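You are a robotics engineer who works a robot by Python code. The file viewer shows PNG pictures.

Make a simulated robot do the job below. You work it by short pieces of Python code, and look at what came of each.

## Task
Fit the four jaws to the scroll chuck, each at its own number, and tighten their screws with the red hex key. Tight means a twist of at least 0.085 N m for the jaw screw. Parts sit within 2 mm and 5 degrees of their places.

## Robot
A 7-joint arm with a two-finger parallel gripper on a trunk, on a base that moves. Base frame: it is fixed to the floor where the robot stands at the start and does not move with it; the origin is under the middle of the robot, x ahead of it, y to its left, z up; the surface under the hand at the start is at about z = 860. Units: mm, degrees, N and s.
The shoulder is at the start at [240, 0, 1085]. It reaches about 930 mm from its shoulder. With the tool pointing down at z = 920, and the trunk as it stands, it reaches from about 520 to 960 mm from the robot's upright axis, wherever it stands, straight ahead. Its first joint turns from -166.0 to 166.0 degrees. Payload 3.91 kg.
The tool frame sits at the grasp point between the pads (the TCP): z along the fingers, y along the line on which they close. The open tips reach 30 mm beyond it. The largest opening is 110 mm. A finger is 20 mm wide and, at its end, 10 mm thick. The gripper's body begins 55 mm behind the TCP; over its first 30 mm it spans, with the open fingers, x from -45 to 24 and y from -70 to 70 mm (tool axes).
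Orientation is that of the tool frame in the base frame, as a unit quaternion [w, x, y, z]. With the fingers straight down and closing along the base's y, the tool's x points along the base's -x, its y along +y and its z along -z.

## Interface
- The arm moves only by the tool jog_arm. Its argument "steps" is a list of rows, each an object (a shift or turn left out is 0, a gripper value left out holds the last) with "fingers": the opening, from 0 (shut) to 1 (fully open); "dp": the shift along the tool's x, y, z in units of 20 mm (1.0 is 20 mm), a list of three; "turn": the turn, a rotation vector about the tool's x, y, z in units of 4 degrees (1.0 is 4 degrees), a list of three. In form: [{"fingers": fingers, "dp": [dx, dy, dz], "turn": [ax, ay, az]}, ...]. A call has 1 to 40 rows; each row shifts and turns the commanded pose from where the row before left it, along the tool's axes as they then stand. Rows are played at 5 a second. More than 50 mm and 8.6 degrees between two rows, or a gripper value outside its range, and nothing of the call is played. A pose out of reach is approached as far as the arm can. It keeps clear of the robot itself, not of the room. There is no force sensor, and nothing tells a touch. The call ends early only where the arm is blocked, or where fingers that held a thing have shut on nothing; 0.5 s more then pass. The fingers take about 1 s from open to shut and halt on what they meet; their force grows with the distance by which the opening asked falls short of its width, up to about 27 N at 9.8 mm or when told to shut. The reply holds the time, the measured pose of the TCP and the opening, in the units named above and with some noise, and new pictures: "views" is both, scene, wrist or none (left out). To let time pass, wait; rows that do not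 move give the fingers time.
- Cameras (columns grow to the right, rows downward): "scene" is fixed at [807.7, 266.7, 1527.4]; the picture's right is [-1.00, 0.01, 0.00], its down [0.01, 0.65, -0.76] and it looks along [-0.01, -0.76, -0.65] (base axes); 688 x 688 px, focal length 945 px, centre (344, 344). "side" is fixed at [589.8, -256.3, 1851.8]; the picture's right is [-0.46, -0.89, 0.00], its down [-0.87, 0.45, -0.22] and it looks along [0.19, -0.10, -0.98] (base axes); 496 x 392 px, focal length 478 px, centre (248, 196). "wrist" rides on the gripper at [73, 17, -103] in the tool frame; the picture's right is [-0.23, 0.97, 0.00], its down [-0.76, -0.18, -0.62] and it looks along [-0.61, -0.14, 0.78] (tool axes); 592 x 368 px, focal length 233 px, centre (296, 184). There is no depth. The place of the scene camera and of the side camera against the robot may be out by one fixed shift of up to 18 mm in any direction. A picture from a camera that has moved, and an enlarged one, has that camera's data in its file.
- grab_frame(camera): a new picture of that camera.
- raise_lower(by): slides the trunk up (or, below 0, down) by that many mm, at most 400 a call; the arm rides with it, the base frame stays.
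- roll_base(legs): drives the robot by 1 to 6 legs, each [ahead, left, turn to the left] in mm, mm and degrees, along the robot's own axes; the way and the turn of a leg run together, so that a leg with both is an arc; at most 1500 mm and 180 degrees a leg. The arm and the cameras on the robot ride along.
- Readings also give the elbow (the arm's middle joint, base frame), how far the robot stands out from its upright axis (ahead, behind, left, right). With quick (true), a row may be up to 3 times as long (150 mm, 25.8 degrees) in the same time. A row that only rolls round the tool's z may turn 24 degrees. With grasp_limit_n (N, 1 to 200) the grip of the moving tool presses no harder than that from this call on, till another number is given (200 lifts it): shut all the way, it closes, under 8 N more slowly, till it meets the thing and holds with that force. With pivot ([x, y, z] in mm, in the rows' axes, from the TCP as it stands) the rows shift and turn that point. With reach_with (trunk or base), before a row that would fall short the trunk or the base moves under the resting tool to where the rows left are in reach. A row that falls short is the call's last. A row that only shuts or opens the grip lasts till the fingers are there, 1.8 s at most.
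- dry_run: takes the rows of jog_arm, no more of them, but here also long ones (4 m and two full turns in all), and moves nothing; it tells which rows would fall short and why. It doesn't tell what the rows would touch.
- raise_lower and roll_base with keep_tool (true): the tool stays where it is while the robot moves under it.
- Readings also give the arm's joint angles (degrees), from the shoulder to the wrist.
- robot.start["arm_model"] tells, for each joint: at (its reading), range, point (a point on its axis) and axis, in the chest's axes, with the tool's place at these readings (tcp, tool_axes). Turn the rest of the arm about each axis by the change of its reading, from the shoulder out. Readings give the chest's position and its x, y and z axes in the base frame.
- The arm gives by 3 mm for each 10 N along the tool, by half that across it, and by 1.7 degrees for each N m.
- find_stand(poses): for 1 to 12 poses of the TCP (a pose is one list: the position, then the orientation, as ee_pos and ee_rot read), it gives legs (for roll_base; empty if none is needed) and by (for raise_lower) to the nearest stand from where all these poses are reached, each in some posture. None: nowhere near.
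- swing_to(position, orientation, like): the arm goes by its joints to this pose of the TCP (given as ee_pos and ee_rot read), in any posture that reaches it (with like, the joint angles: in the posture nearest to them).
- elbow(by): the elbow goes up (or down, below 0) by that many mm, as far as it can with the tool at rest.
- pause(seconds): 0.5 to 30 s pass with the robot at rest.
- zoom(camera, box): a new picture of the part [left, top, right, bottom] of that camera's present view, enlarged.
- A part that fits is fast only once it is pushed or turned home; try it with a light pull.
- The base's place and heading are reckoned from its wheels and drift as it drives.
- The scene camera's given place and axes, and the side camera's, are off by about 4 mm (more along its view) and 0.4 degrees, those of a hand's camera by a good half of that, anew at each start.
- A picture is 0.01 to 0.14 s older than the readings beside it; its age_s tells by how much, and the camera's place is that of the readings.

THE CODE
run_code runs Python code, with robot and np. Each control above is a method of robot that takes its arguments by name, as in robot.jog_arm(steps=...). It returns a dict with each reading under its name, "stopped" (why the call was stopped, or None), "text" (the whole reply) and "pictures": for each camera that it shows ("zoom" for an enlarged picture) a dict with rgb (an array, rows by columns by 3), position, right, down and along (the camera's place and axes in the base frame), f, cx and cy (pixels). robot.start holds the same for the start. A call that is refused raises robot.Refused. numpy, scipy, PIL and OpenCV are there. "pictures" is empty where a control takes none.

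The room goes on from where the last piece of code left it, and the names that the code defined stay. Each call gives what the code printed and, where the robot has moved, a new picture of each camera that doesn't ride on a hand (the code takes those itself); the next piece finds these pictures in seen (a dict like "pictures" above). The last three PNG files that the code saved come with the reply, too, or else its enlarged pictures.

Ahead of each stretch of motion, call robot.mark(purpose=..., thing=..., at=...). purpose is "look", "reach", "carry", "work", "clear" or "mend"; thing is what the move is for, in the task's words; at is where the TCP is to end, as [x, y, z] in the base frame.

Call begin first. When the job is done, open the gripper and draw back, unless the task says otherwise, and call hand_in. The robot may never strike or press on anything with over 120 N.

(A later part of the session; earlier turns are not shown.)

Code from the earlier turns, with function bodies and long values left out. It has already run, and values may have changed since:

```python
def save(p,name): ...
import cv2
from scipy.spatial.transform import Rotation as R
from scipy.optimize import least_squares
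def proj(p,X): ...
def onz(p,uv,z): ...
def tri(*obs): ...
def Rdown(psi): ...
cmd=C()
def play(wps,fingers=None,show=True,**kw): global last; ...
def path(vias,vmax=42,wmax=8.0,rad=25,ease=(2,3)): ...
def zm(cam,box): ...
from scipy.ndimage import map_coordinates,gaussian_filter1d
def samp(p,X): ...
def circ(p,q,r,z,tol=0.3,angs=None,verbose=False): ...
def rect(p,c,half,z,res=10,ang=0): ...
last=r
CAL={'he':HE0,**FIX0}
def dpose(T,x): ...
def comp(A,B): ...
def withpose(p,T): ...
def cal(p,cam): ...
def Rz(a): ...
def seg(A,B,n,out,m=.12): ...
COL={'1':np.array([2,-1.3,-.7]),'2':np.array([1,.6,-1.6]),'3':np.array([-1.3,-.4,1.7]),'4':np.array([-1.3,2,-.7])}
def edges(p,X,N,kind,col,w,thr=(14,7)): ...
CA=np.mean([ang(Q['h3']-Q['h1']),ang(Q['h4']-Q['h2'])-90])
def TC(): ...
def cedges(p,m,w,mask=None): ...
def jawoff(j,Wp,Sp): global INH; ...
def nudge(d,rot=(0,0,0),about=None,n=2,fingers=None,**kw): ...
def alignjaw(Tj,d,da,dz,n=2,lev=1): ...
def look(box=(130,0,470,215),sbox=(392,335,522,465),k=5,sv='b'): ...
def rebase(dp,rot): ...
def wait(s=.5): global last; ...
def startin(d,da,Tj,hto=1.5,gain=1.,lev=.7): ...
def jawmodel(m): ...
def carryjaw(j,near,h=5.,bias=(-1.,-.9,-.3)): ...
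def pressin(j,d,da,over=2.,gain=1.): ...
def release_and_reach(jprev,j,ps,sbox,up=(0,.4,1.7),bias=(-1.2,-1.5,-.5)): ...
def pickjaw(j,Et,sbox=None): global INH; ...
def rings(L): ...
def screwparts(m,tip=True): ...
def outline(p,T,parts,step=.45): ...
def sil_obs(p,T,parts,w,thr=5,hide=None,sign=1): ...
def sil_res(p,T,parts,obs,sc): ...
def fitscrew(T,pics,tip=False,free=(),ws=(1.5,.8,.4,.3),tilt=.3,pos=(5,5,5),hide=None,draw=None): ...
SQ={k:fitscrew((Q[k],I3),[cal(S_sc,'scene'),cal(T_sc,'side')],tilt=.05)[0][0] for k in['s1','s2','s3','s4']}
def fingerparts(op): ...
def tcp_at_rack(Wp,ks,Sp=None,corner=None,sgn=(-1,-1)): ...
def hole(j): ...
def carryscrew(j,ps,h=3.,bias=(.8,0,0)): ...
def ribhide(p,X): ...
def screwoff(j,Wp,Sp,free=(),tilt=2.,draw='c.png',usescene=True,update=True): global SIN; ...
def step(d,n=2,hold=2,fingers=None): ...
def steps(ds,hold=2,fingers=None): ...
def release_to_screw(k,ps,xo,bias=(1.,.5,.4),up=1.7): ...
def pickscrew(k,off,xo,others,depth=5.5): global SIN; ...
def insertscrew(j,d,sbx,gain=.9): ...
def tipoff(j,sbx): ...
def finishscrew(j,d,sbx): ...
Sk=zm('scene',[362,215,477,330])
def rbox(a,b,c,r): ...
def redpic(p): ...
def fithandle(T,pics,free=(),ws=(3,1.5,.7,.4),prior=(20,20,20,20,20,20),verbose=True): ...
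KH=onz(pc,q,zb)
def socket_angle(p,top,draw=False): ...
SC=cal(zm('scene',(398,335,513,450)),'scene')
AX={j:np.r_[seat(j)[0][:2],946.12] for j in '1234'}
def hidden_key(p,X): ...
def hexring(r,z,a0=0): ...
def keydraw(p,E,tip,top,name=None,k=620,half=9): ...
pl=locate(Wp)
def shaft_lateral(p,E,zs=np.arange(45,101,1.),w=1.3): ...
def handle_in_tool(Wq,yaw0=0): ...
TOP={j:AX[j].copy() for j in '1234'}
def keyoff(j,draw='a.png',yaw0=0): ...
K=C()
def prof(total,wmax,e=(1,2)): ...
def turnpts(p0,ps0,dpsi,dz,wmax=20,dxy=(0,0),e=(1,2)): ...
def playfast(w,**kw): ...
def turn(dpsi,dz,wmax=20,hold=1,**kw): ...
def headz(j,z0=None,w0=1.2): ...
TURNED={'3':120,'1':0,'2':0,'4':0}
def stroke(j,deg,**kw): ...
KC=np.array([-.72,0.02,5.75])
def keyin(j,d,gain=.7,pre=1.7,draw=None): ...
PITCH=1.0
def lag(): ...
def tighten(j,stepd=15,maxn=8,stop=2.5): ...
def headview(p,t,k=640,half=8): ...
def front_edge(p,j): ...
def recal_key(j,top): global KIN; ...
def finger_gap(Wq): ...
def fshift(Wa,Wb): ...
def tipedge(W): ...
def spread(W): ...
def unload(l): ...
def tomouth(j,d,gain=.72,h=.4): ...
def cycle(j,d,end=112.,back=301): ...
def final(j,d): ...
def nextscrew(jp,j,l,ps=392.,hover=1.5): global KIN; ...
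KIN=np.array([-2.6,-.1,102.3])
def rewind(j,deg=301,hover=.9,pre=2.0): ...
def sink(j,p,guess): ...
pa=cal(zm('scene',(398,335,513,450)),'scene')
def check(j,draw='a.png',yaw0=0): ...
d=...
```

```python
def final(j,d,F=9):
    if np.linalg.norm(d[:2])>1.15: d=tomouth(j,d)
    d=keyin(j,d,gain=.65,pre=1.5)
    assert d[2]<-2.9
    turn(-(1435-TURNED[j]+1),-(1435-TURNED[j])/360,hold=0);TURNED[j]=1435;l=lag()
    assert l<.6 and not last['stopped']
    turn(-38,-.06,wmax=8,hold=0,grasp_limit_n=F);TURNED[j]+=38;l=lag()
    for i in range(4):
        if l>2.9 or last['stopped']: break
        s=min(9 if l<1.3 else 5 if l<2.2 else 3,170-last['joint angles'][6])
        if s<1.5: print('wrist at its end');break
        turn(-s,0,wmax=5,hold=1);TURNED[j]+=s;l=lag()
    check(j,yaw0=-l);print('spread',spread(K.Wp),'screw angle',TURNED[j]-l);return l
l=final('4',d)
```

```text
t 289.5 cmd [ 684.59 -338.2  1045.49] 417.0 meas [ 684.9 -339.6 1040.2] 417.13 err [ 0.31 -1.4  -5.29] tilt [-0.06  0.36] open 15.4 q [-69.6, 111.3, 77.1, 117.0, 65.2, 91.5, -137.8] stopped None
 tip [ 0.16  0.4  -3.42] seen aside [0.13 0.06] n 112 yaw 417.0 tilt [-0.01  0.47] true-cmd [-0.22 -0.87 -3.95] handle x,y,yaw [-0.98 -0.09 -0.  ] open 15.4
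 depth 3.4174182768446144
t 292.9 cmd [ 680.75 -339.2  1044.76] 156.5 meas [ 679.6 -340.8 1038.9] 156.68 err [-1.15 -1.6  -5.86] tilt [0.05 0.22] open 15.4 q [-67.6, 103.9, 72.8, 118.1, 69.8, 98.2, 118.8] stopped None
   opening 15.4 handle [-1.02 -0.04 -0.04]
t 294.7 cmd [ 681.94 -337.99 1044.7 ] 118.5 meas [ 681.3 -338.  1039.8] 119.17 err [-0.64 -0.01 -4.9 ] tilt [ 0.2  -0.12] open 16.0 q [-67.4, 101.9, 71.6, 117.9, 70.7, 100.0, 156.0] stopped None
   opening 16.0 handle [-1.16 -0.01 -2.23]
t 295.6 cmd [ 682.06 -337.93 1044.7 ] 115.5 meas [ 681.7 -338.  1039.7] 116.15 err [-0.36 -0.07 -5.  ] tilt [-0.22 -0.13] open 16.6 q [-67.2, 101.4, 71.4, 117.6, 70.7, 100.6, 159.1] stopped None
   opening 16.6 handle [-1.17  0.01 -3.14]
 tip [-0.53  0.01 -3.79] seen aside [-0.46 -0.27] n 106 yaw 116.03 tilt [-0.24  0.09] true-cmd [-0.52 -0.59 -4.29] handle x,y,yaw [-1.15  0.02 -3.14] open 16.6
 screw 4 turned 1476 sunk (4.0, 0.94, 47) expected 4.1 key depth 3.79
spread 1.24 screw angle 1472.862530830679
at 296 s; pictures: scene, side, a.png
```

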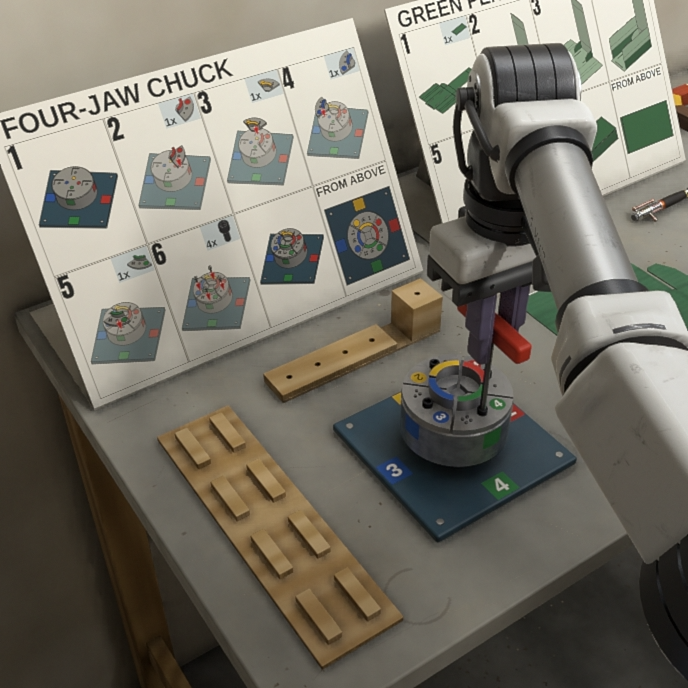

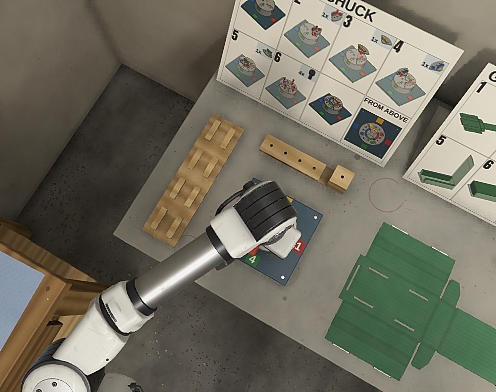

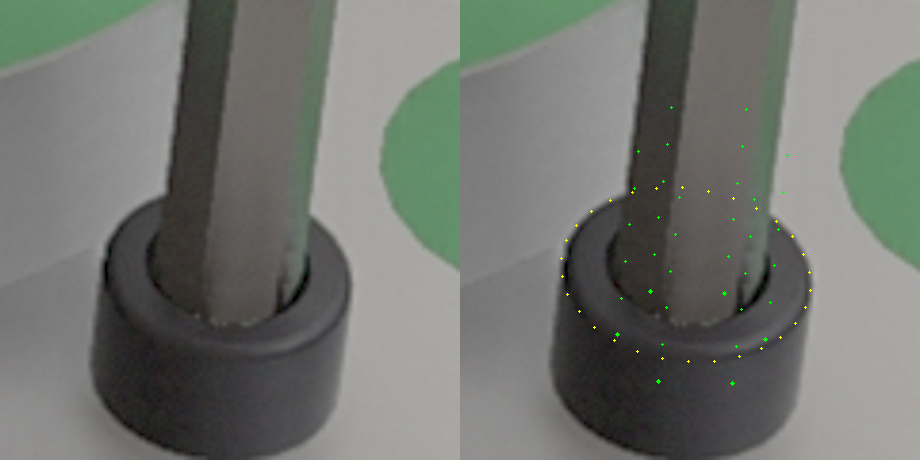

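```python
d=nextscrew('4','2',l,ps=392.3,hover=1.2);print(d)
```

```text
tip in tool by socket [ -2.83   0.37 101.74] was [ -2.6   -0.1  102.05]
refused: row 3 steps farther than a row can; nothing moved
t 300.9 cmd [ 723.24 -397.07 1055.05] 392.3 meas [ 722.2 -400.2 1049.2] 392.74 err [-1.04 -3.13 -5.85] tilt [0. 0.] open 15.4 q [-57.3, 109.3, 79.2, 104.7, 68.6, 95.1, -113.4] stopped None
 tip [ 0.12 -1.27  2.16] seen aside [0.99 0.4 ] n 101 yaw 392.59 tilt [0.12 0.17] true-cmd [-0.62 -2.16 -5.02] handle x,y,yaw [-1.59 -0.12  0.02] open 15.4
[-0.86 -1.13  2.16]
at 301 s; pictures: scene, side, a.png
```

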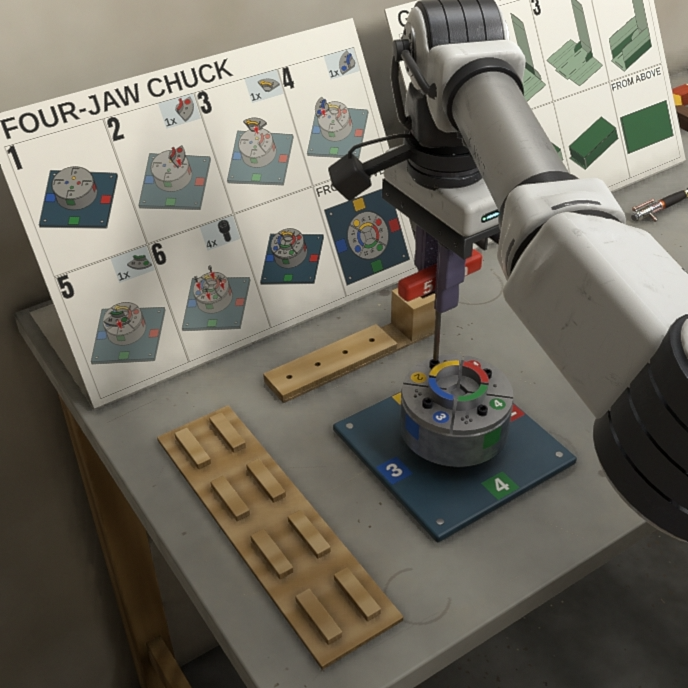

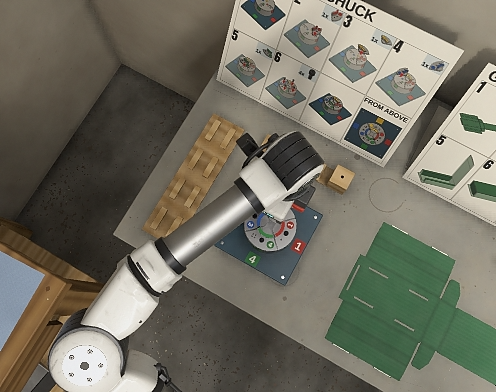

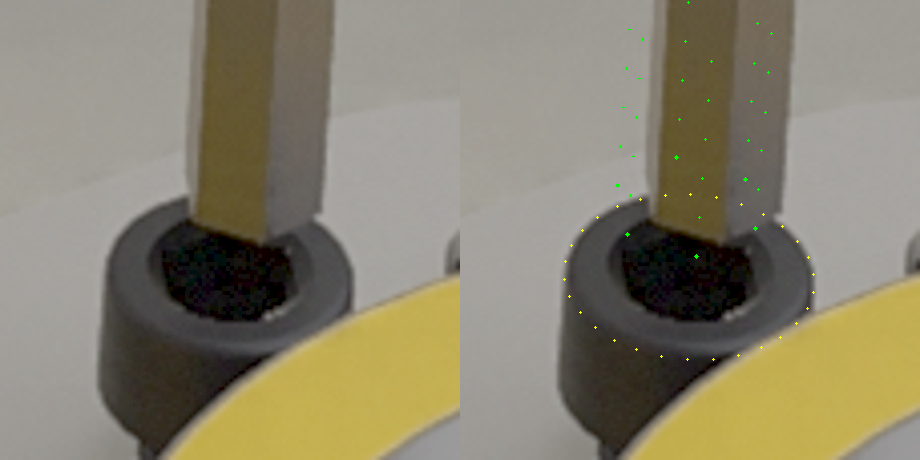

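```python
KIN=np.array([-3.85,-.12,101.55]);KC[0]=-2.3
d=tomouth('2',K.E[0]+K.E[1]@KIN-TOP['2'],h=.7);print(d)
```

```text
t 301.8 cmd [ 723.88 -395.92 1053.4 ] 392.3 meas [ 722.7 -398.2 1048.8] 392.63 err [-1.18 -2.28 -4.6 ] tilt [0. 0.] open 15.4 q [-57.7, 109.2, 79.3, 104.9, 68.7, 95.0, -113.2] stopped None
 tip [-0.48  0.71  0.97] seen aside [ 0.23 -0.08] n 106 yaw 392.54 tilt [0.13 0.17] true-cmd [-0.88 -1.   -4.75] handle x,y,yaw [-1.58 -0.12  0.02] open 15.4
[-0.7   0.74  0.97]
at 302 s; pictures: scene, side, a.png
```

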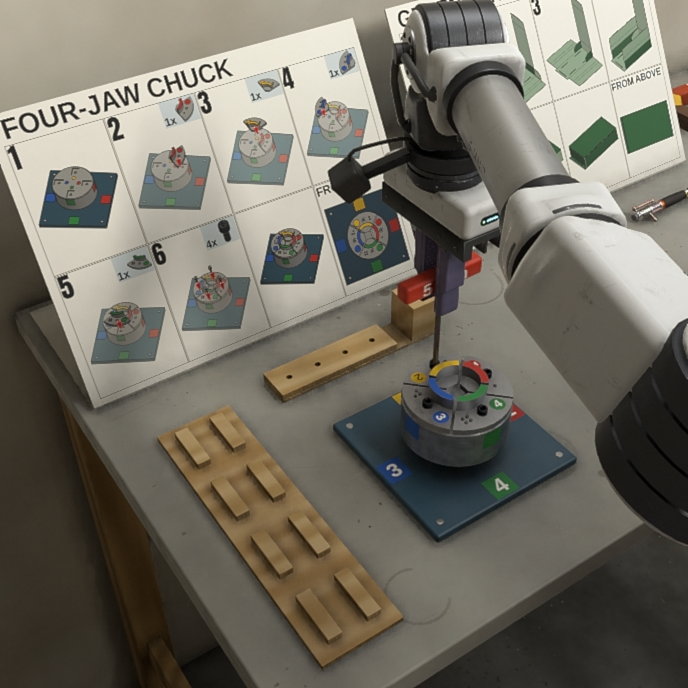

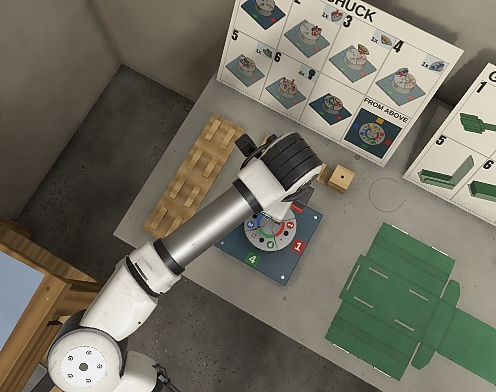

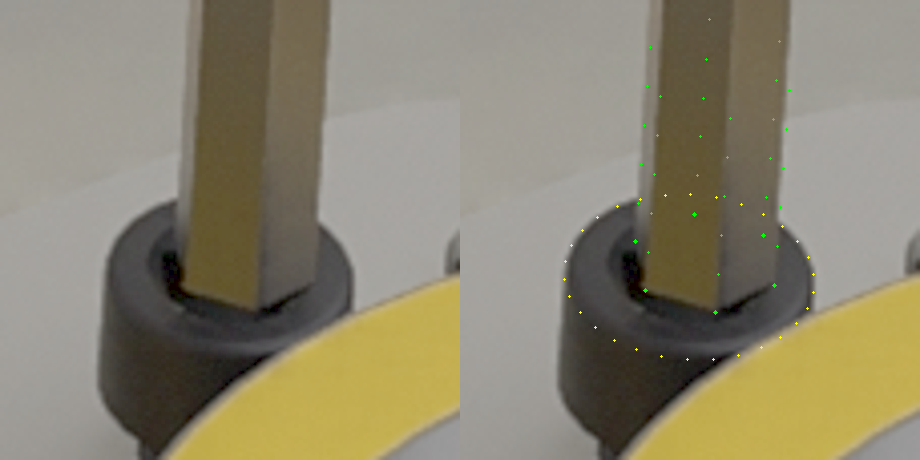

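```python
KIN[0]=-4.05;d=np.array([-.68,.62,.97])
def cycle(j,d,end=116.,back=301):
    if np.linalg.norm(d[:2])>1.2: d=tomouth(j,d,h=.7)
    d=keyin(j,d,gain=.65,pre=1.7)
    if d[2]>-2.9: print('NOT SEATED');keydraw(K.ps,K.E,KIN,TOP[j],'a.png',k=460);return d,False
    first=TURNED[j]==0;stroke(j,cmd.psi-end);TURNED[j]-=0 if first else 1
    if last['stopped']: return d,False
    check(j,None);TOP[j][2]=AX[j][2]+.03-TURNED[j]/360
    if abs(K.tipz+3.47-TOP[j][2])>.6 or K.h[2]<-.8: print('UNEXPECTED');return d,False
    return rewind(j,back,hover=1.2),True
for i in range(2):
    d,ok=cycle('2',d);print(d)
    if not ok: break
```

```text
t 302.9 cmd [ 724.32 -396.32 1047.33] 392.3 meas [ 722.6 -397.  1043.3] 392.63 err [-1.72 -0.68 -4.03] tilt [-0.05 -0.25] open 15.4 q [-57.9, 108.7, 79.6, 105.3, 69.2, 94.3, -113.2] stopped None
 tip [-0.18 -0.07 -3.44] seen aside [ 0.13 -0.17] n 106 yaw 392.51 tilt [ 0.24 -0.25] true-cmd [-1.04 -0.52 -3.09] handle x,y,yaw [-1.58 -0.11  0.02] open 15.4
 depth 3.438988109004754
t 306.8 cmd [ 719.16 -394.69 1046.56] 116.0 meas [ 718.3 -395.6 1043.1] 116.3 err [-0.86 -0.91 -3.46] tilt [ 0.04 -0.16] open 15.4 q [-56.3, 101.0, 73.9, 106.1, 74.6, 101.8, 160.1] stopped None
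 tip [ 0.07 -0.07 -3.58] seen aside [0.15 0.29] n 110 yaw 116.2 tilt [-0.04  0.05] true-cmd [-0.3  -1.08 -3.21] handle x,y,yaw [-1.58 -0.1  -0.05] open 15.4
 screw 2 turned 276.3 sunk (0.79, 0.97, 31) expected 0.77 key depth 3.58
t 311.0 cmd [ 723.17 -395.04 1053.21] 417.0 meas [ 724.4 -395.3 1046.5] 417.13 err [ 1.23 -0.26 -6.71] tilt [-0.16  0.05] open 15.4 q [-58.3, 110.9, 80.8, 105.1, 67.2, 93.0, -136.6] stopped None
 tip [0.35 1.35 0.18] seen aside [0.12 0.12] n 112 yaw 416.97 tilt [-0.15  0.15] true-cmd [ 0.16  0.15 -6.1 ] handle x,y,yaw [-1.62 -0.11  0.04] open 15.4
[0.24 1.37 0.18]
t 311.9 cmd [ 723.   -396.02 1053.51] 417.0 meas [ 722.9 -396.3 1046.3] 417.07 err [-0.1  -0.28 -7.21] tilt [-0.31  0.09] open 15.4 q [-58.1, 110.9, 81.0, 105.0, 67.3, 92.9, -136.7] stopped None
 tip [ 0.29  0.14 -0.75] seen aside [0.12 0.11] n 112 yaw 416.9 tilt [-0.14  0.21] true-cmd [ 0.25 -0.17 -7.33] handle x,y,yaw [-1.63 -0.11  0.04] open 15.4
t 313.0 cmd [ 722.89 -396.13 1049.16] 417.0 meas [ 723.6 -396.2 1043.2] 417.07 err [ 0.71 -0.07 -5.96] tilt [-0.16  0.05] open 15.4 q [-58.1, 110.7, 81.2, 105.3, 67.6, 92.6, -136.8] stopped None
 tip [ 0.09 -0.08 -3.51] seen aside [0.11 0.07] n 112 yaw 416.89 tilt [-0.08  0.15] true-cmd [ 0.05 -0.19 -5.74] handle x,y,yaw [-1.63 -0.11  0.05] open 15.4
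 depth 3.513293699940732
t 316.8 cmd [ 718.92 -395.76 1048.33] 116.0 meas [ 718.8 -397.1 1041.2] 116.15 err [-0.12 -1.34 -7.13] tilt [0.22 0.13] open 15.4 q [-56.7, 102.8, 75.3, 106.4, 73.7, 100.1, 160.5] stopped None
 tip [ 0.09 -0.08 -3.55] seen aside [0.12 0.2 ] n 110 yaw 116.07 tilt [0.34 0.3 ] true-cmd [-0.69 -0.45 -5.77] handle x,y,yaw [-1.59 -0.08 -0.02] open 15.4
 screw 2 turned 576.3 sunk (1.59, 0.98, 28) expected 1.6 key depth 3.55
t 321.0 cmd [ 722.92 -396.11 1054.98] 417.0 meas [ 721.7 -396.5 1048.9] 416.97 err [-1.22 -0.39 -6.08] tilt [-0.05  0.1 ] open 15.4 q [-58.1, 110.8, 80.5, 105.1, 67.4, 93.4, -137.0] stopped None
 tip [-0.65 -0.15  1.33] seen aside [0.11 0.09] n 112 yaw 416.86 tilt [-0.01  0.21] true-cmd [-0.84 -0.39 -7.54] handle x,y,yaw [-1.64 -0.11  0.06] open 15.4
[-0.76 -0.14  1.33]
at 321 s; pictures: scene, side, a.png
```

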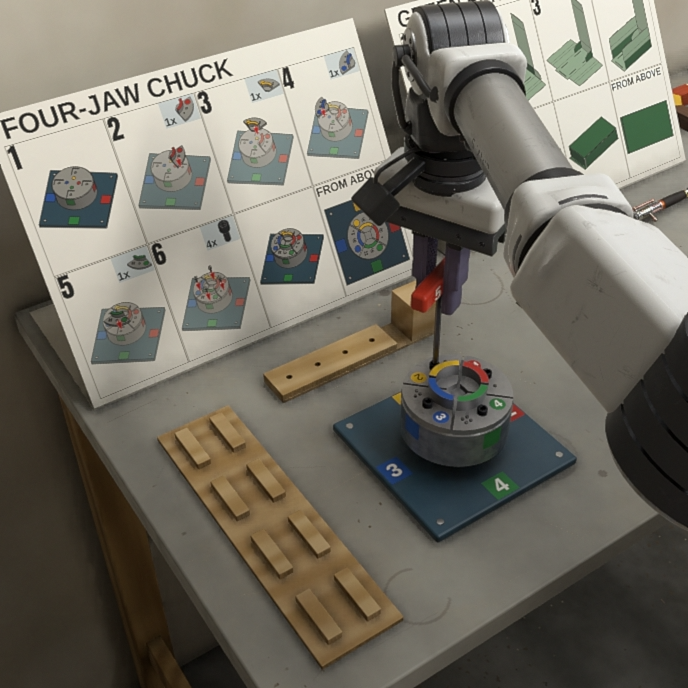

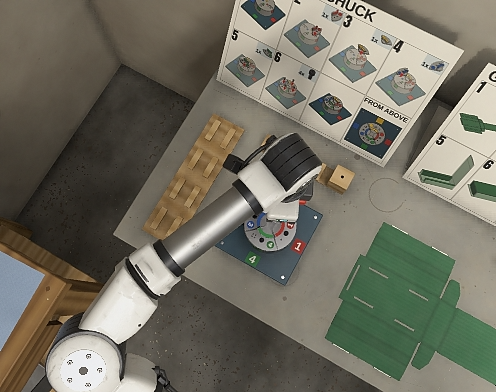

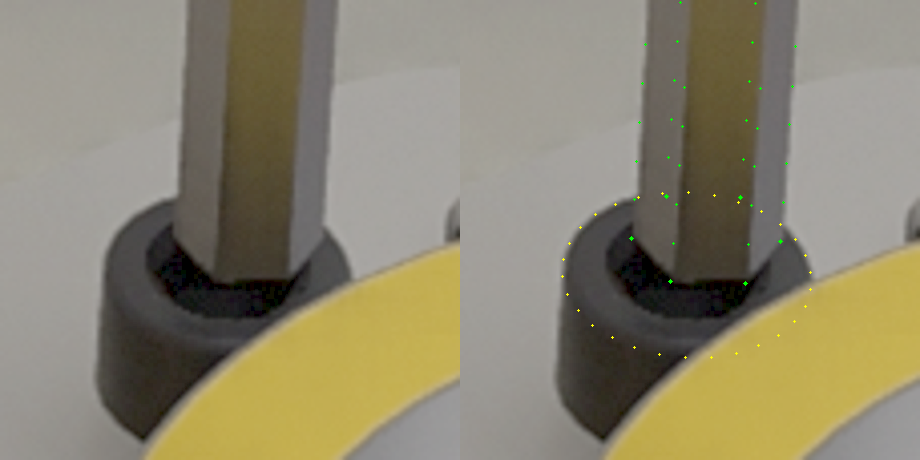

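```python
for i in range(2):
    d,ok=cycle('2',d);print(d)
    if not ok: break
```

```text
t 322.1 cmd [ 723.42 -396.02 1048.55] 417.0 meas [ 721.7 -396.1 1042.5] 416.97 err [-1.72 -0.08 -6.05] tilt [-0.04 -0.41] open 15.4 q [-58.4, 110.4, 80.8, 105.7, 67.9, 92.6, -137.1] stopped None
 tip [-0.   -0.09 -3.5 ] seen aside [0.09 0.06] n 112 yaw 416.94 tilt [ 0.18 -0.11] true-cmd [-1.02  0.15 -5.96] handle x,y,yaw [-1.65 -0.11  0.06] open 15.4
 depth 3.503398746603466
t 325.9 cmd [ 719.44 -395.66 1047.72] 116.0 meas [ 719.3 -396.8 1041.8] 115.99 err [-0.14 -1.14 -5.92] tilt [-0.24 -0.39] open 15.4 q [-56.6, 101.9, 74.9, 106.0, 73.7, 100.7, 161.0] stopped None
 tip [ 0.08 -0.04 -3.53] seen aside [ 0.11 -0.04] n 110 yaw 115.89 tilt [-0.35 -0.05] true-cmd [ 0.01  0.11 -5.98] handle x,y,yaw [-1.62 -0.1  -0.  ] open 15.4
 screw 2 turned 876.3 sunk (2.38, 0.98, 24) expected 2.43 key depth 3.53
t 330.1 cmd [ 723.45 -396.01 1054.37] 417.0 meas [ 723.  -396.7 1047.6] 416.87 err [-0.45 -0.69 -6.77] tilt [0.09 0.31] open 15.4 q [-57.9, 109.8, 80.0, 105.0, 68.3, 94.2, -137.2] stopped None
 tip [1.12 0.42 1.55] seen aside [0.18 0.15] n 112 yaw 416.86 tilt [0.13 0.36] true-cmd [ 0.16 -0.18 -7.52] handle x,y,yaw [-1.68 -0.12  0.07] open 15.4
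[0.94 0.44 1.55]
t 331.2 cmd [ 722.84 -396.3  1047.71] 417.0 meas [ 722.3 -397.3 1041. ] 416.87 err [-0.54 -1.   -6.71] tilt [0.05 0.16] open 15.4 q [-57.9, 109.5, 80.5, 105.5, 68.7, 93.6, -137.4] stopped None
 tip [ 0.08 -0.08 -3.51] seen aside [0.14 0.13] n 112 yaw 416.78 tilt [0.18 0.25] true-cmd [-0.35 -0.2  -5.94] handle x,y,yaw [-1.66 -0.11  0.07] open 15.4
 depth 3.5100927645007687
t 335.0 cmd [ 718.86 -395.93 1046.88] 116.0 meas [ 716.8 -395.9 1040.7] 115.73 err [-2.06  0.03 -6.18] tilt [ 0.29 -0.18] open 15.4 q [-56.7, 101.8, 74.7, 106.6, 74.3, 100.7, 160.7] stopped None
 tip [ 0.03  0.03 -3.54] seen aside [ 0.02 -0.  ] n 110 yaw 115.79 tilt [0.24 0.08] true-cmd [-0.52  0.22 -5.98] handle x,y,yaw [-1.62 -0.09  0.  ] open 15.4
 screw 2 turned 1176.3 sunk (3.22, 0.98, 20) expected 3.27 key depth 3.54
t 339.2 cmd [ 722.87 -396.28 1053.53] 417.0 meas [ 722.6 -395.2 1046.5] 416.97 err [-0.27  1.08 -7.03] tilt [-0.16  0.05] open 15.4 q [-57.9, 109.3, 79.6, 105.1, 68.6, 94.6, -137.4] stopped None
 tip [0.39 0.3  1.83] seen aside [0.08 0.14] n 112 yaw 416.89 tilt [0.03 0.15] true-cmd [ 0.19  0.35 -7.26] handle x,y,yaw [-1.7  -0.12  0.09] open 15.4
[0.32 0.31 1.83]
at 339 s; pictures: scene, side, a.png
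```

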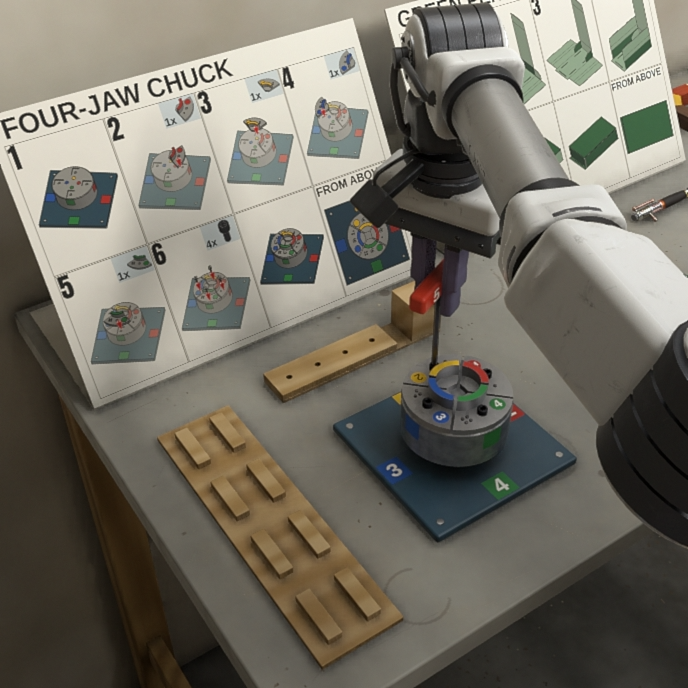

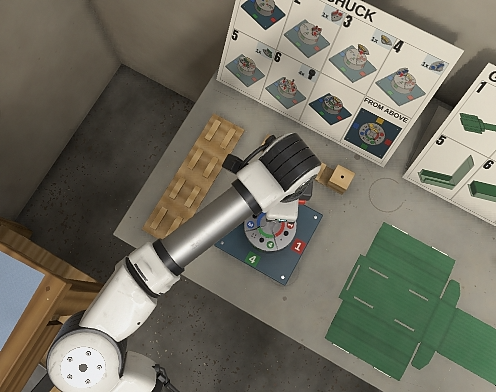

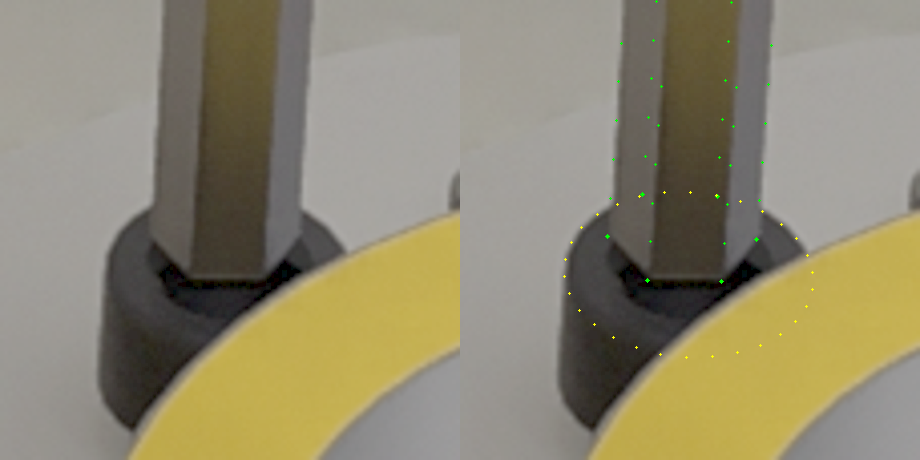

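```python
l=final('2',d)
```

```text
t 340.3 cmd [ 722.66 -396.49 1046.8 ] 417.0 meas [ 722.6 -396.2 1040.8] 416.87 err [-0.06  0.29 -6.  ] tilt [-0.1  -0.05] open 15.4 q [-57.9, 108.9, 80.1, 105.5, 69.0, 94.0, -137.5] stopped None
 tip [ 0.13 -0.01 -3.5 ] seen aside [0.17 0.13] n 112 yaw 416.81 tilt [0.08 0.08] true-cmd [ 0.04  0.35 -5.86] handle x,y,yaw [-1.69 -0.12  0.08] open 15.4
 depth 3.4993466276099525
t 343.8 cmd [ 716.67 -398.14 1046.08] 157.3 meas [ 716.8 -398.3 1040.4] 157.63 err [ 0.13 -0.16 -5.68] tilt [-0.07 -0.34] open 15.4 q [-56.5, 102.2, 75.1, 106.6, 73.8, 100.2, 118.6] stopped None
   opening 15.4 handle [-2.07 -0.37  0.06]
t 345.6 cmd [ 718.48 -396.23 1046.02] 119.3 meas [ 718.4 -397.7 1039. ] 120.0 err [-0.08 -1.47 -7.02] tilt [-0.06 -0.1 ] open 16.2 q [-56.4, 101.8, 75.1, 106.4, 74.2, 100.6, 156.6] stopped None
   opening 16.2 handle [-1.74 -0.   -1.86]
t 346.7 cmd [ 718.8  -396.08 1046.02] 114.3 meas [ 718.4 -397.3 1038.9] 114.81 err [-0.4  -1.22 -7.12] tilt [ 0.1  -0.06] open 16.9 q [-56.4, 101.2, 74.6, 106.5, 74.6, 101.1, 161.5] stopped None
   opening 16.9 handle [-1.84  0.06 -3.62]
 tip [-0.06 -0.68 -3.86] seen aside [0.05 0.35] n 109 yaw 114.69 tilt [0.   0.11] true-cmd [-0.05 -0.37 -6.17] handle x,y,yaw [-1.83  0.06 -3.6 ] open 16.9
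 screw 2 turned 1478 sunk (3.98, 0.99, 18) expected 4.11 key depth 3.86
spread 1.44 screw angle 1474.382986146893
at 347 s; pictures: scene, side, a.png
```

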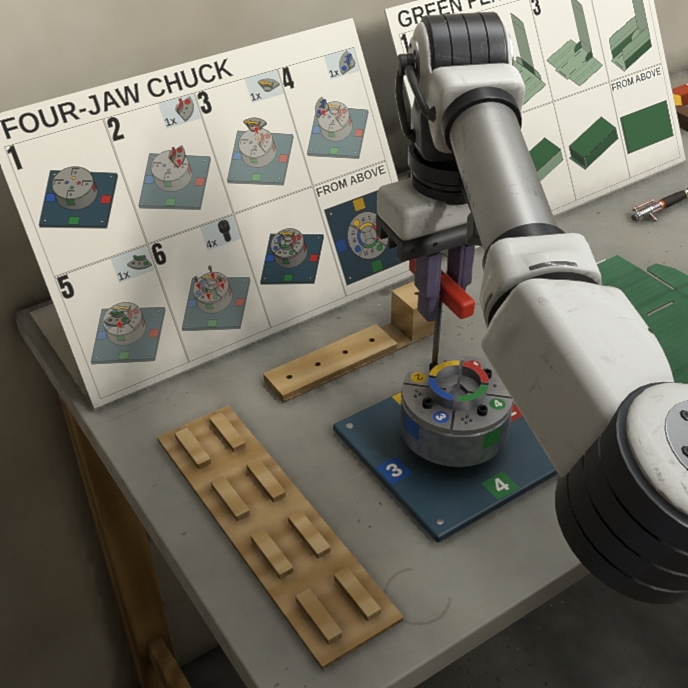

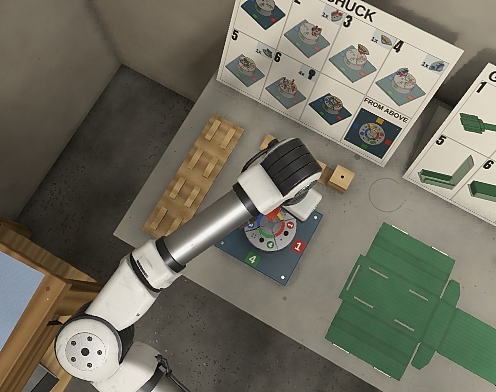

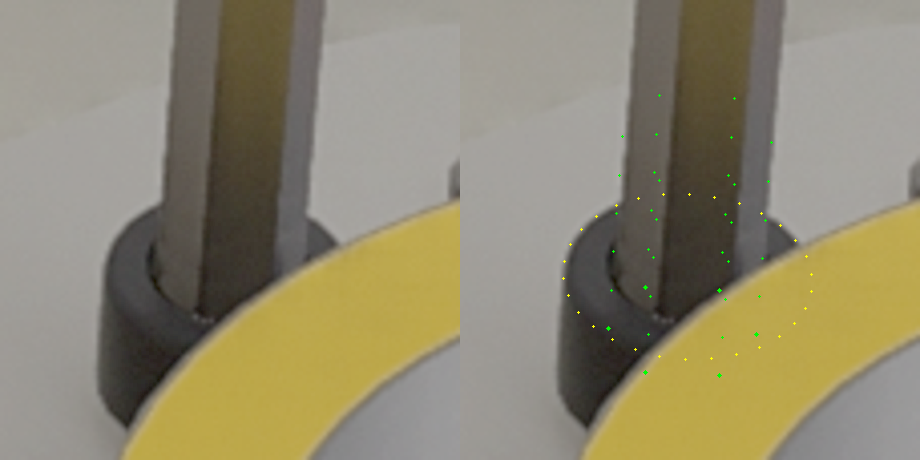

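```python
Tk2=cal(zm('side',[305,140,388,206]),'side');q1,r1=circ(Tk2,proj(Tk2,KH),3.3,KH[2]);q2,r2=circ(pl,(1621,753),3.3,KH[2]);print(r1,r2)
KH2,e=tri((Tk2,q1),(pl,q2),(cal(Sk,'scene'),proj(cal(Sk,'scene'),KH)));print(KH2,e,onz(Tk2,q1,KH[2]))
t=recal_key('2',942.14);bias=K.E[0]-cmd.p;bias[2]-=1.7;unload(l+.5)
rebase(bias,[0,0,0]);KIN=np.array([t[0]-1.1,-.1,t[2]-.2]);KC=np.array([-3.0,0,3.3])
ps=302.7;ax=KIN-KC;pit=np.degrees(np.arctan2(ax[0],ax[2]));Mt=R.from_euler('y',-pit,degrees=True).as_matrix();print('pitch in hand',pit,Rdown(ps)@Mt@ax)
tgt=np.r_[KH2[:2],KH[2]+3]-Rdown(ps)@Mt@KIN-[.3,.8,0]
robot.mark(purpose='carry',thing='red hex key',at=[float(tgt[0]),float(tgt[1]),966.])
c=cmd.p.copy();p0=cmd.psi
w=path([(c[0],c[1],c[2]+8,p0),(c[0],c[1],1066,p0+15),(tgt[0],tgt[1],1040,ps-5),(*tgt,ps)],rad=10,vmax=14,wmax=8.4,ease=(1,3));n=len(w);print(n)
w=[(c,p0)]+[(a,b,Rdown(b)@R.from_euler('y',-pit*np.clip((i-4)/(n-8),0,1),degrees=True).as_matrix()) for i,(a,b) in enumerate(w)]
play(w+[w[-1]]*3,grasp_limit_n=200)
KBS=(360,205,475,320)
Wp,Sp=look(box=(130,0,470,230),sbox=KBS,sv='ab')
```

```text
3.3516308994551265 3.34977293086721
[ 723.47 -551.08  910.32] [0.01, 0.01, 0.02] [ 723.42 -551.    910.62]
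 tip in tool by socket [ -3.46   0.22 101.17] was [ -4.05  -0.12 101.55]
pitch in hand -0.9128897970434066 [  0.08   0.05 -97.68]
26
t 353.8 cmd [ 724.68 -554.42 1014.65] 302.7 meas [ 724.1 -552.2 1014.6] 302.52 err [-0.58  2.22 -0.05] tilt [ 0.23 -0.78] open 15.2 q [-32.8, 110.6, 92.0, 86.9, 69.6, 88.5, -26.8] stopped None
at 354 s; pictures: scene, side, a.png, b.png
```

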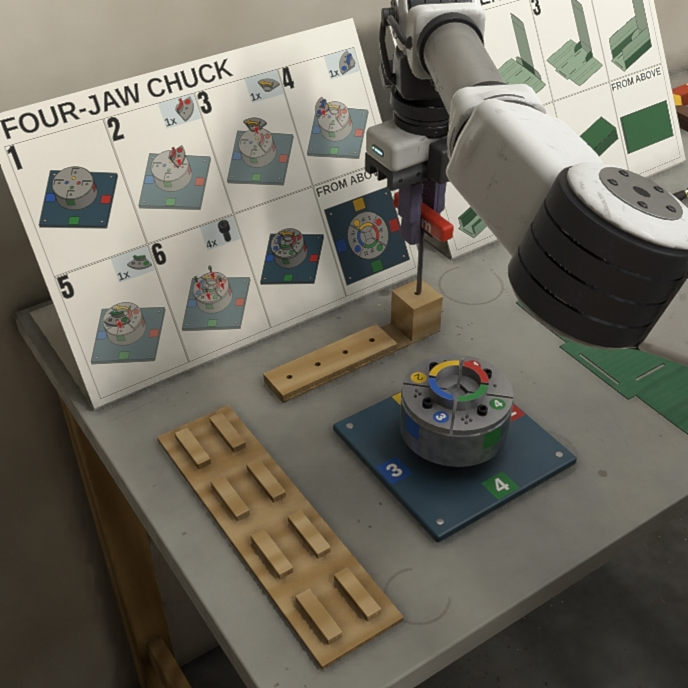

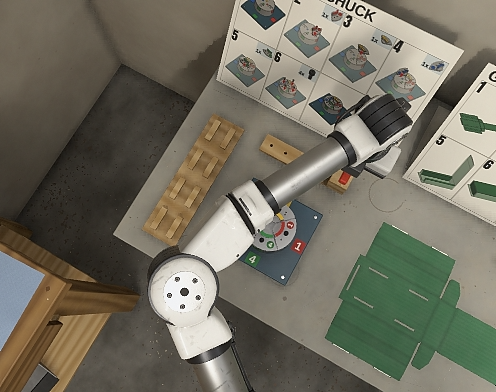

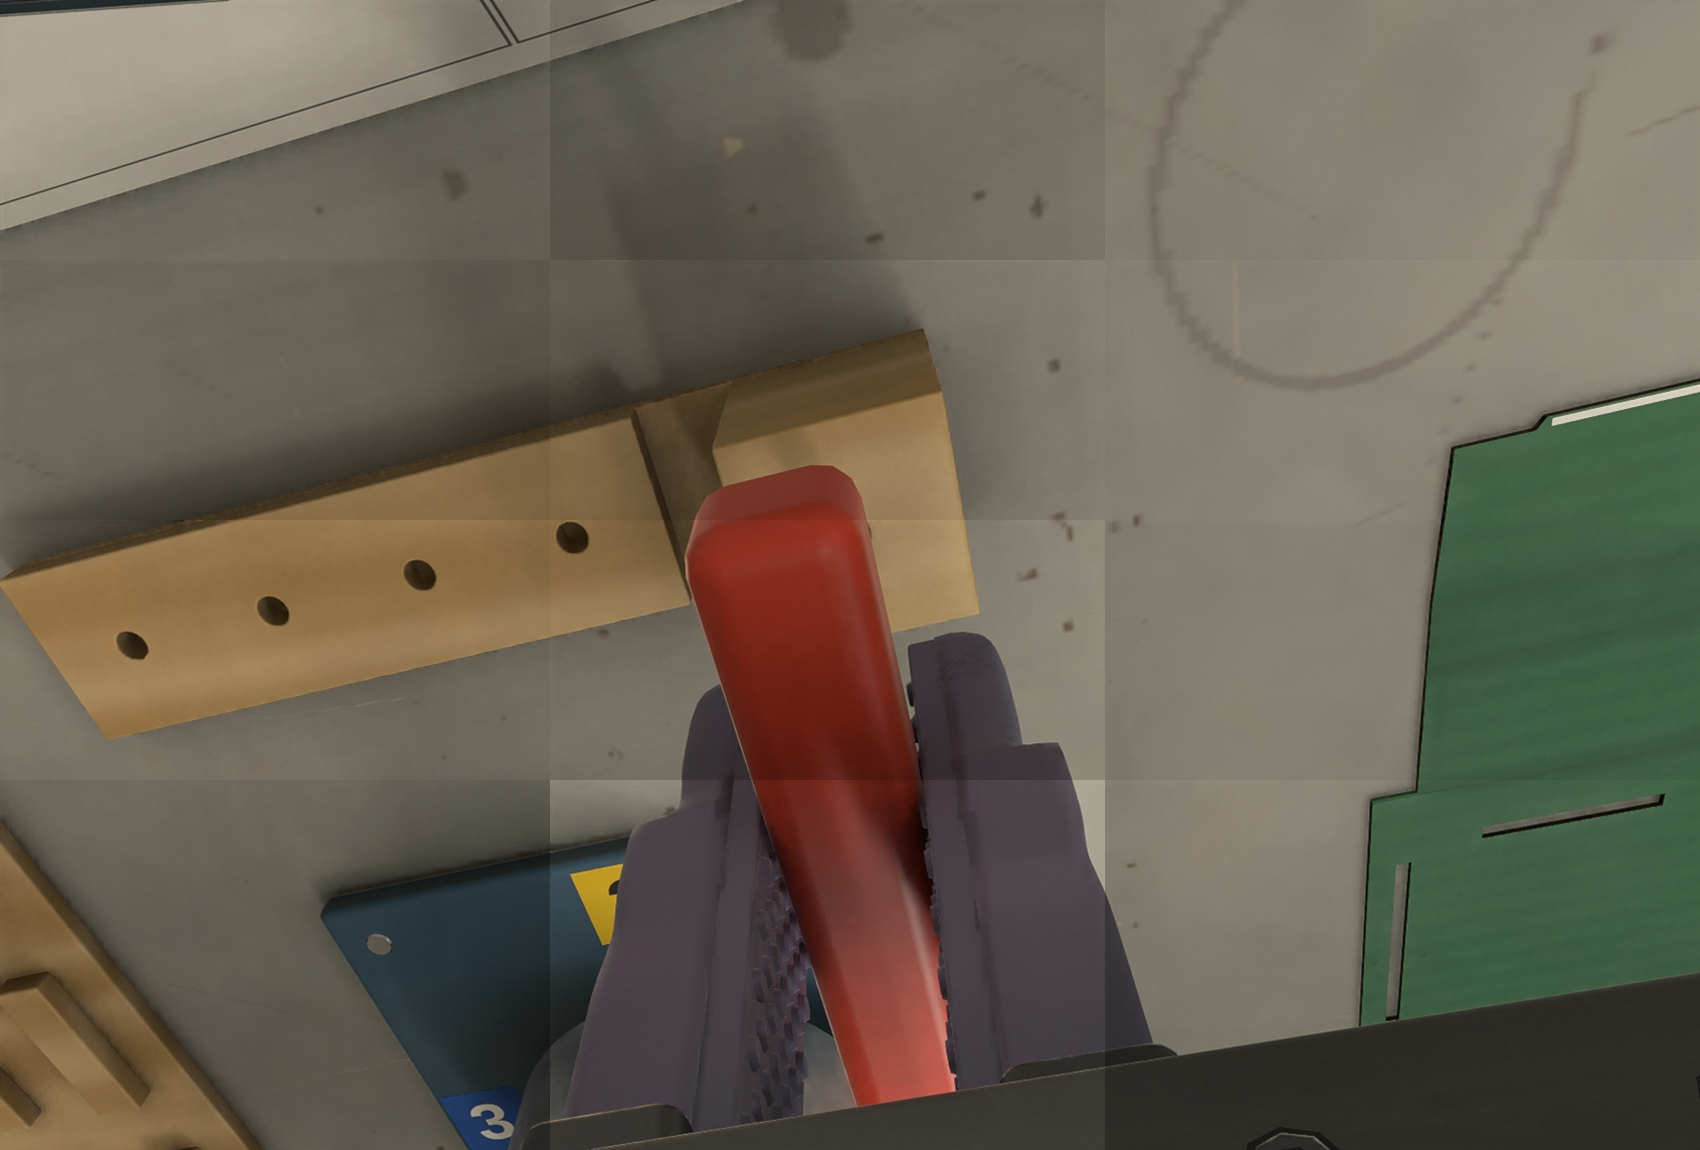

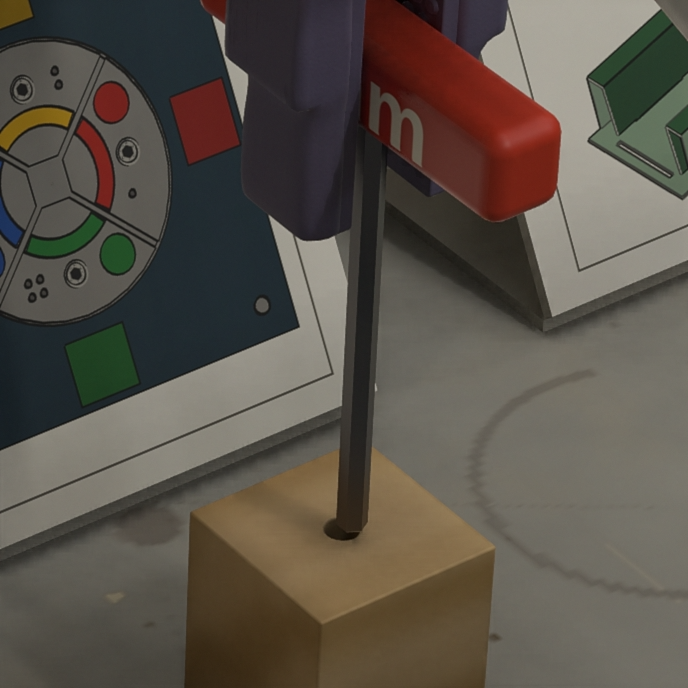

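```python
KH=KH2.copy()
def standoff(Wp,Sp,upd=True):
    E0=Wp['ee'];pw=cal(Wp,'wrist');obs=[]
    for k in('s4','s3','s2','s1'):
        X=np.r_[SQ[k][:2],873.3];q,_=circ(pw,proj(pw,X),3.2,X[2],tol=.7);q,rr=circ(pw,q,3.2,X[2]);obs.append((X,q))
    def res(x):
        p=withpose(Wp,comp(dpose(E0,x),CAL['he']))
        return np.concatenate([(proj(p,X)-q)/.5 for X,q in obs]+[x[:3]/1.,x[3:]/.12]+[f(p) for f in extra])
    extra=[];s=least_squares(res,np.zeros(6),loss='soft_l1');p=withpose(Wp,comp(dpose(E0,s.x),CAL['he']))
    # block's top edges (centred on the hole), front, back and far side
    segs=[seg(KH+Rz(CA)@[a0,b0,0],KH+Rz(CA)@[a1,b1,0],10,Rz(CA)@o) for a0,b0,a1,b1,o in[(-19.5,-19.5,5,-19.5,[0,-1,0]),(-19.5,19.5,-7,19.5,[0,1,0]),(-19.5,-19.5,-19.5,19.5,[-1,0,0]),(19.5,-19.5,19.5,-12,[1,0,0])]]
    offs=[]
    for X,N in segs:
        Y,ok=edges(p,X,N,np.array(['g']*len(X)),COL['1'],1.2,(5,3));offs.append(np.median(((Y-X)*N).sum(1)[ok]))
    cen=Rz(CA)@[(offs[3]-offs[2])/2,(offs[1]-offs[0])/2,0];print(' block edges',np.array(offs),'centre seen at',cen,'true-read',s.x,'cost',round(s.cost,1))
    E=dpose(E0,s.x);E=(E[0]-cen*.7,E[1]);ps_=cal(Sp,'scene');x,n,mad,l=shaft_lateral(ps_,E,zs=np.arange(45,97,1.))
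    d=E[0]+E[1]@KIN-KH;print(' tip',d,'seen aside',x[:2],n,round(mad,3),'key axis',np.degrees((E[1]@(KIN-KC))[:2]/97),'handle',handle_in_tool(Wp),'true-cmd',E[0]-cmd.p)
    keydraw(ps_,E,KIN,KH,'a.png',k=460);return d+l*x[0]
d=standoff(Wp,Sp);print(d)
```

```text
block edges [0.21 0.44 0.4  0.49] centre seen at [-0.02  0.12  0.  ] true-read [ 0.25  0.09  0.5   0.01 -0.02 -0.05] cost 0.3
 tip [-1.04  1.43  3.76] seen aside [0.44 0.04] 103 0.024 key axis [-0.2   0.03] handle [-2.39 -0.11 -0.07] true-cmd [-0.31  2.22  0.45]
[-1.47  1.48  3.76]
at 354 s; pictures: a.png
```

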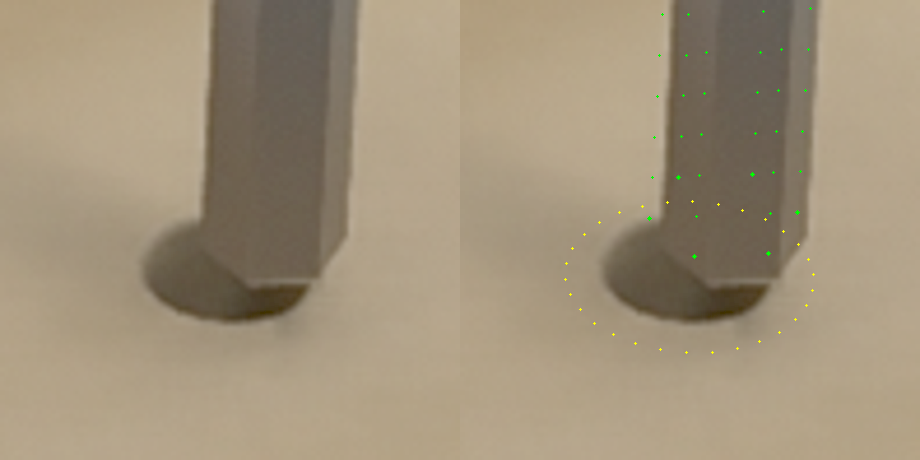

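```python
KIN[0]-=.6;KC[0]-=.4;KIN[2]+=.3
steps([(1.15,-1.55,-1),(1.15,-1.55,-2)])
Wp,Sp=look(box=(130,0,470,230),sbox=KBS,sv='x');d=standoff(Wp,Sp);print(d)
```

```text
t 354.7 cmd [ 725.83 -555.97 1012.65] 302.7 meas [ 723.9 -553.8 1011. ] 302.52 err [-1.93  2.17 -1.65] tilt [ 0.23 -0.78] open 15.2 q [-32.4, 110.4, 92.2, 86.6, 69.8, 88.4, -26.6] stopped None
 block edges [ 0.49 -0.06 -0.35  0.9 ] centre seen at [0.68 0.1  0.  ] true-read [ 1.84  0.59  0.66  0.03 -0.04  0.14] cost 48.6
 tip [-0.41  0.86  0.  ] seen aside [-0.1  -0.08] 103 0.021 key axis [-0.23  0.15] handle [-2.39 -0.11 -0.06] true-cmd [-0.55  2.68 -0.99]
[-0.31  0.85  0.  ]
at 355 s; pictures: scene, side, a.png
```

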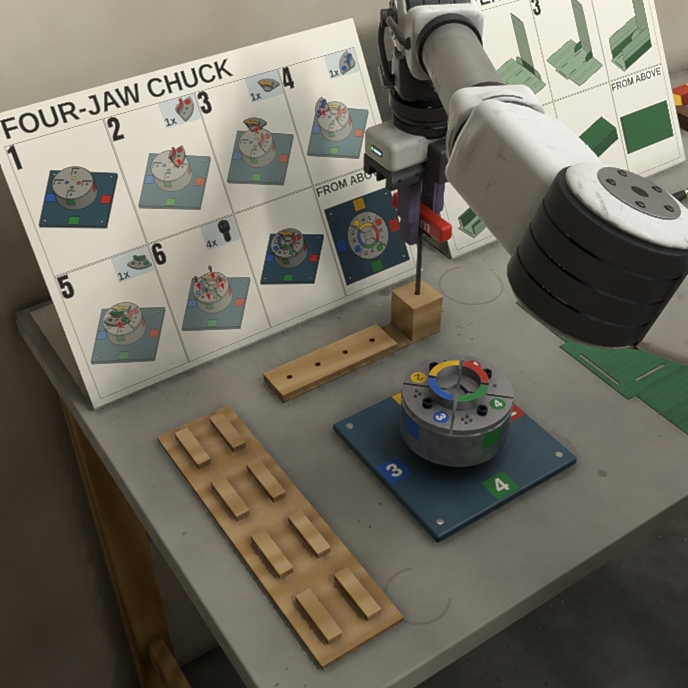

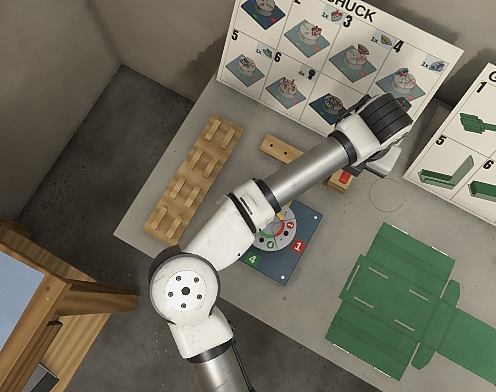

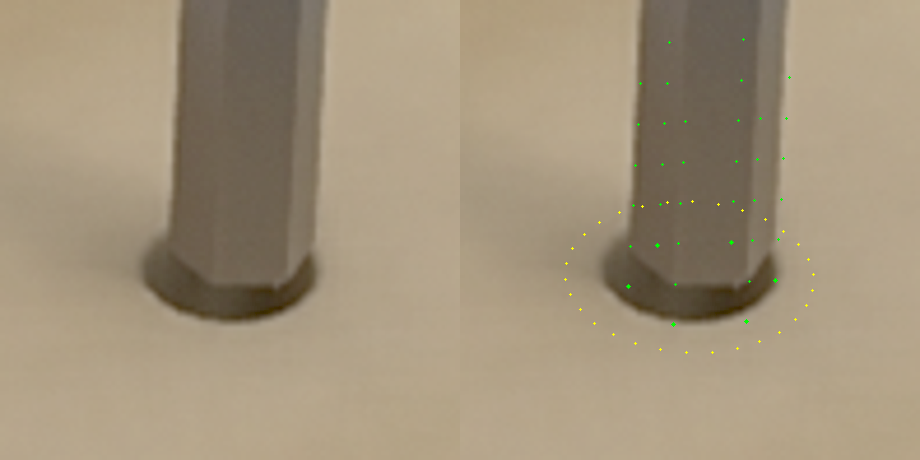

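```python
def blobc(p,X,r=7):
    a=rect(p,X,r,X[2],8).astype(float)[...,0];m=(a<.72*np.median(a)).astype(np.uint8);n,lab,st,cen=cv2.connectedComponentsWithStats(m);i=1+st[1:,4].argmax()
    return proj(p,X+np.array([(cen[i][0]+.5)/8-r,r-(cen[i][1]+.5)/8,0]))
import inspect
_circ=circ
def standoff2(Wp,Sp):
    W=dict(Wp);pw=cal(W,'wrist');sh=np.median([np.r_[SQ[k][:2],873.3]-onz(pw,blobc(pw,np.r_[SQ[k][:2],873.3]),873.3) for k in SQ],0)
    W['ee']=(W['ee'][0]+sh,W['ee'][1]);return standoff(W,Sp)
d=standoff2(Wp,Sp);print(d)
```

```text
block edges [0.16 0.51 0.27 0.54] centre seen at [0.02 0.22 0.  ] true-read [-0.89 -1.26  2.47  0.   -0.02 -0.07] cost 3.0
 tip [-0.29  0.23  1.82] seen aside [ 0.08 -0.11] 103 0.02 key axis [-0.25  0.12] handle [-2.39 -0.11 -0.06] true-cmd [-0.41  2.08  0.82]
[-0.37  0.24  1.82]
at 355 s; pictures: a.png
```

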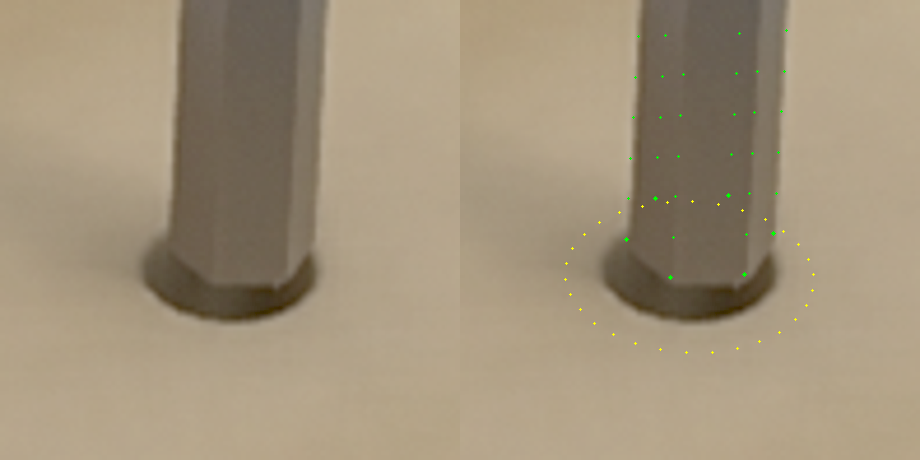

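```python
steps([(.25,-.25,-.8),(.25,-.25,-2.5),(.25,-.25,-5)],hold=1)
Wp,Sp=look(box=(130,0,470,230),sbox=KBS,sv='x');d=standoff2(Wp,Sp);print(d)
```

```text
t 355.6 cmd [ 726.08 -556.22 1007.65] 302.7 meas [ 726.5 -555.4 1006.8] 302.52 err [ 0.42  0.82 -0.85] tilt [ 0.23 -0.78] open 15.2 q [-32.4, 110.0, 92.6, 86.6, 70.1, 88.0, -26.6] stopped None
 block edges [ 0.18 -0.04  0.3   0.62] centre seen at [ 0.19 -0.    0.  ] true-read [-0.67 -0.88  1.74  0.   -0.02 -0.07] cost 1.9
 tip [ 0.69  0.13 -3.12] seen aside [-0.01 -0.06] 103 0.023 key axis [-0.26  0.12] handle [-2.38 -0.12 -0.04] true-cmd [0.33 2.23 0.89]
[ 0.7   0.13 -3.12]
at 356 s; pictures: scene, side, a.png
```

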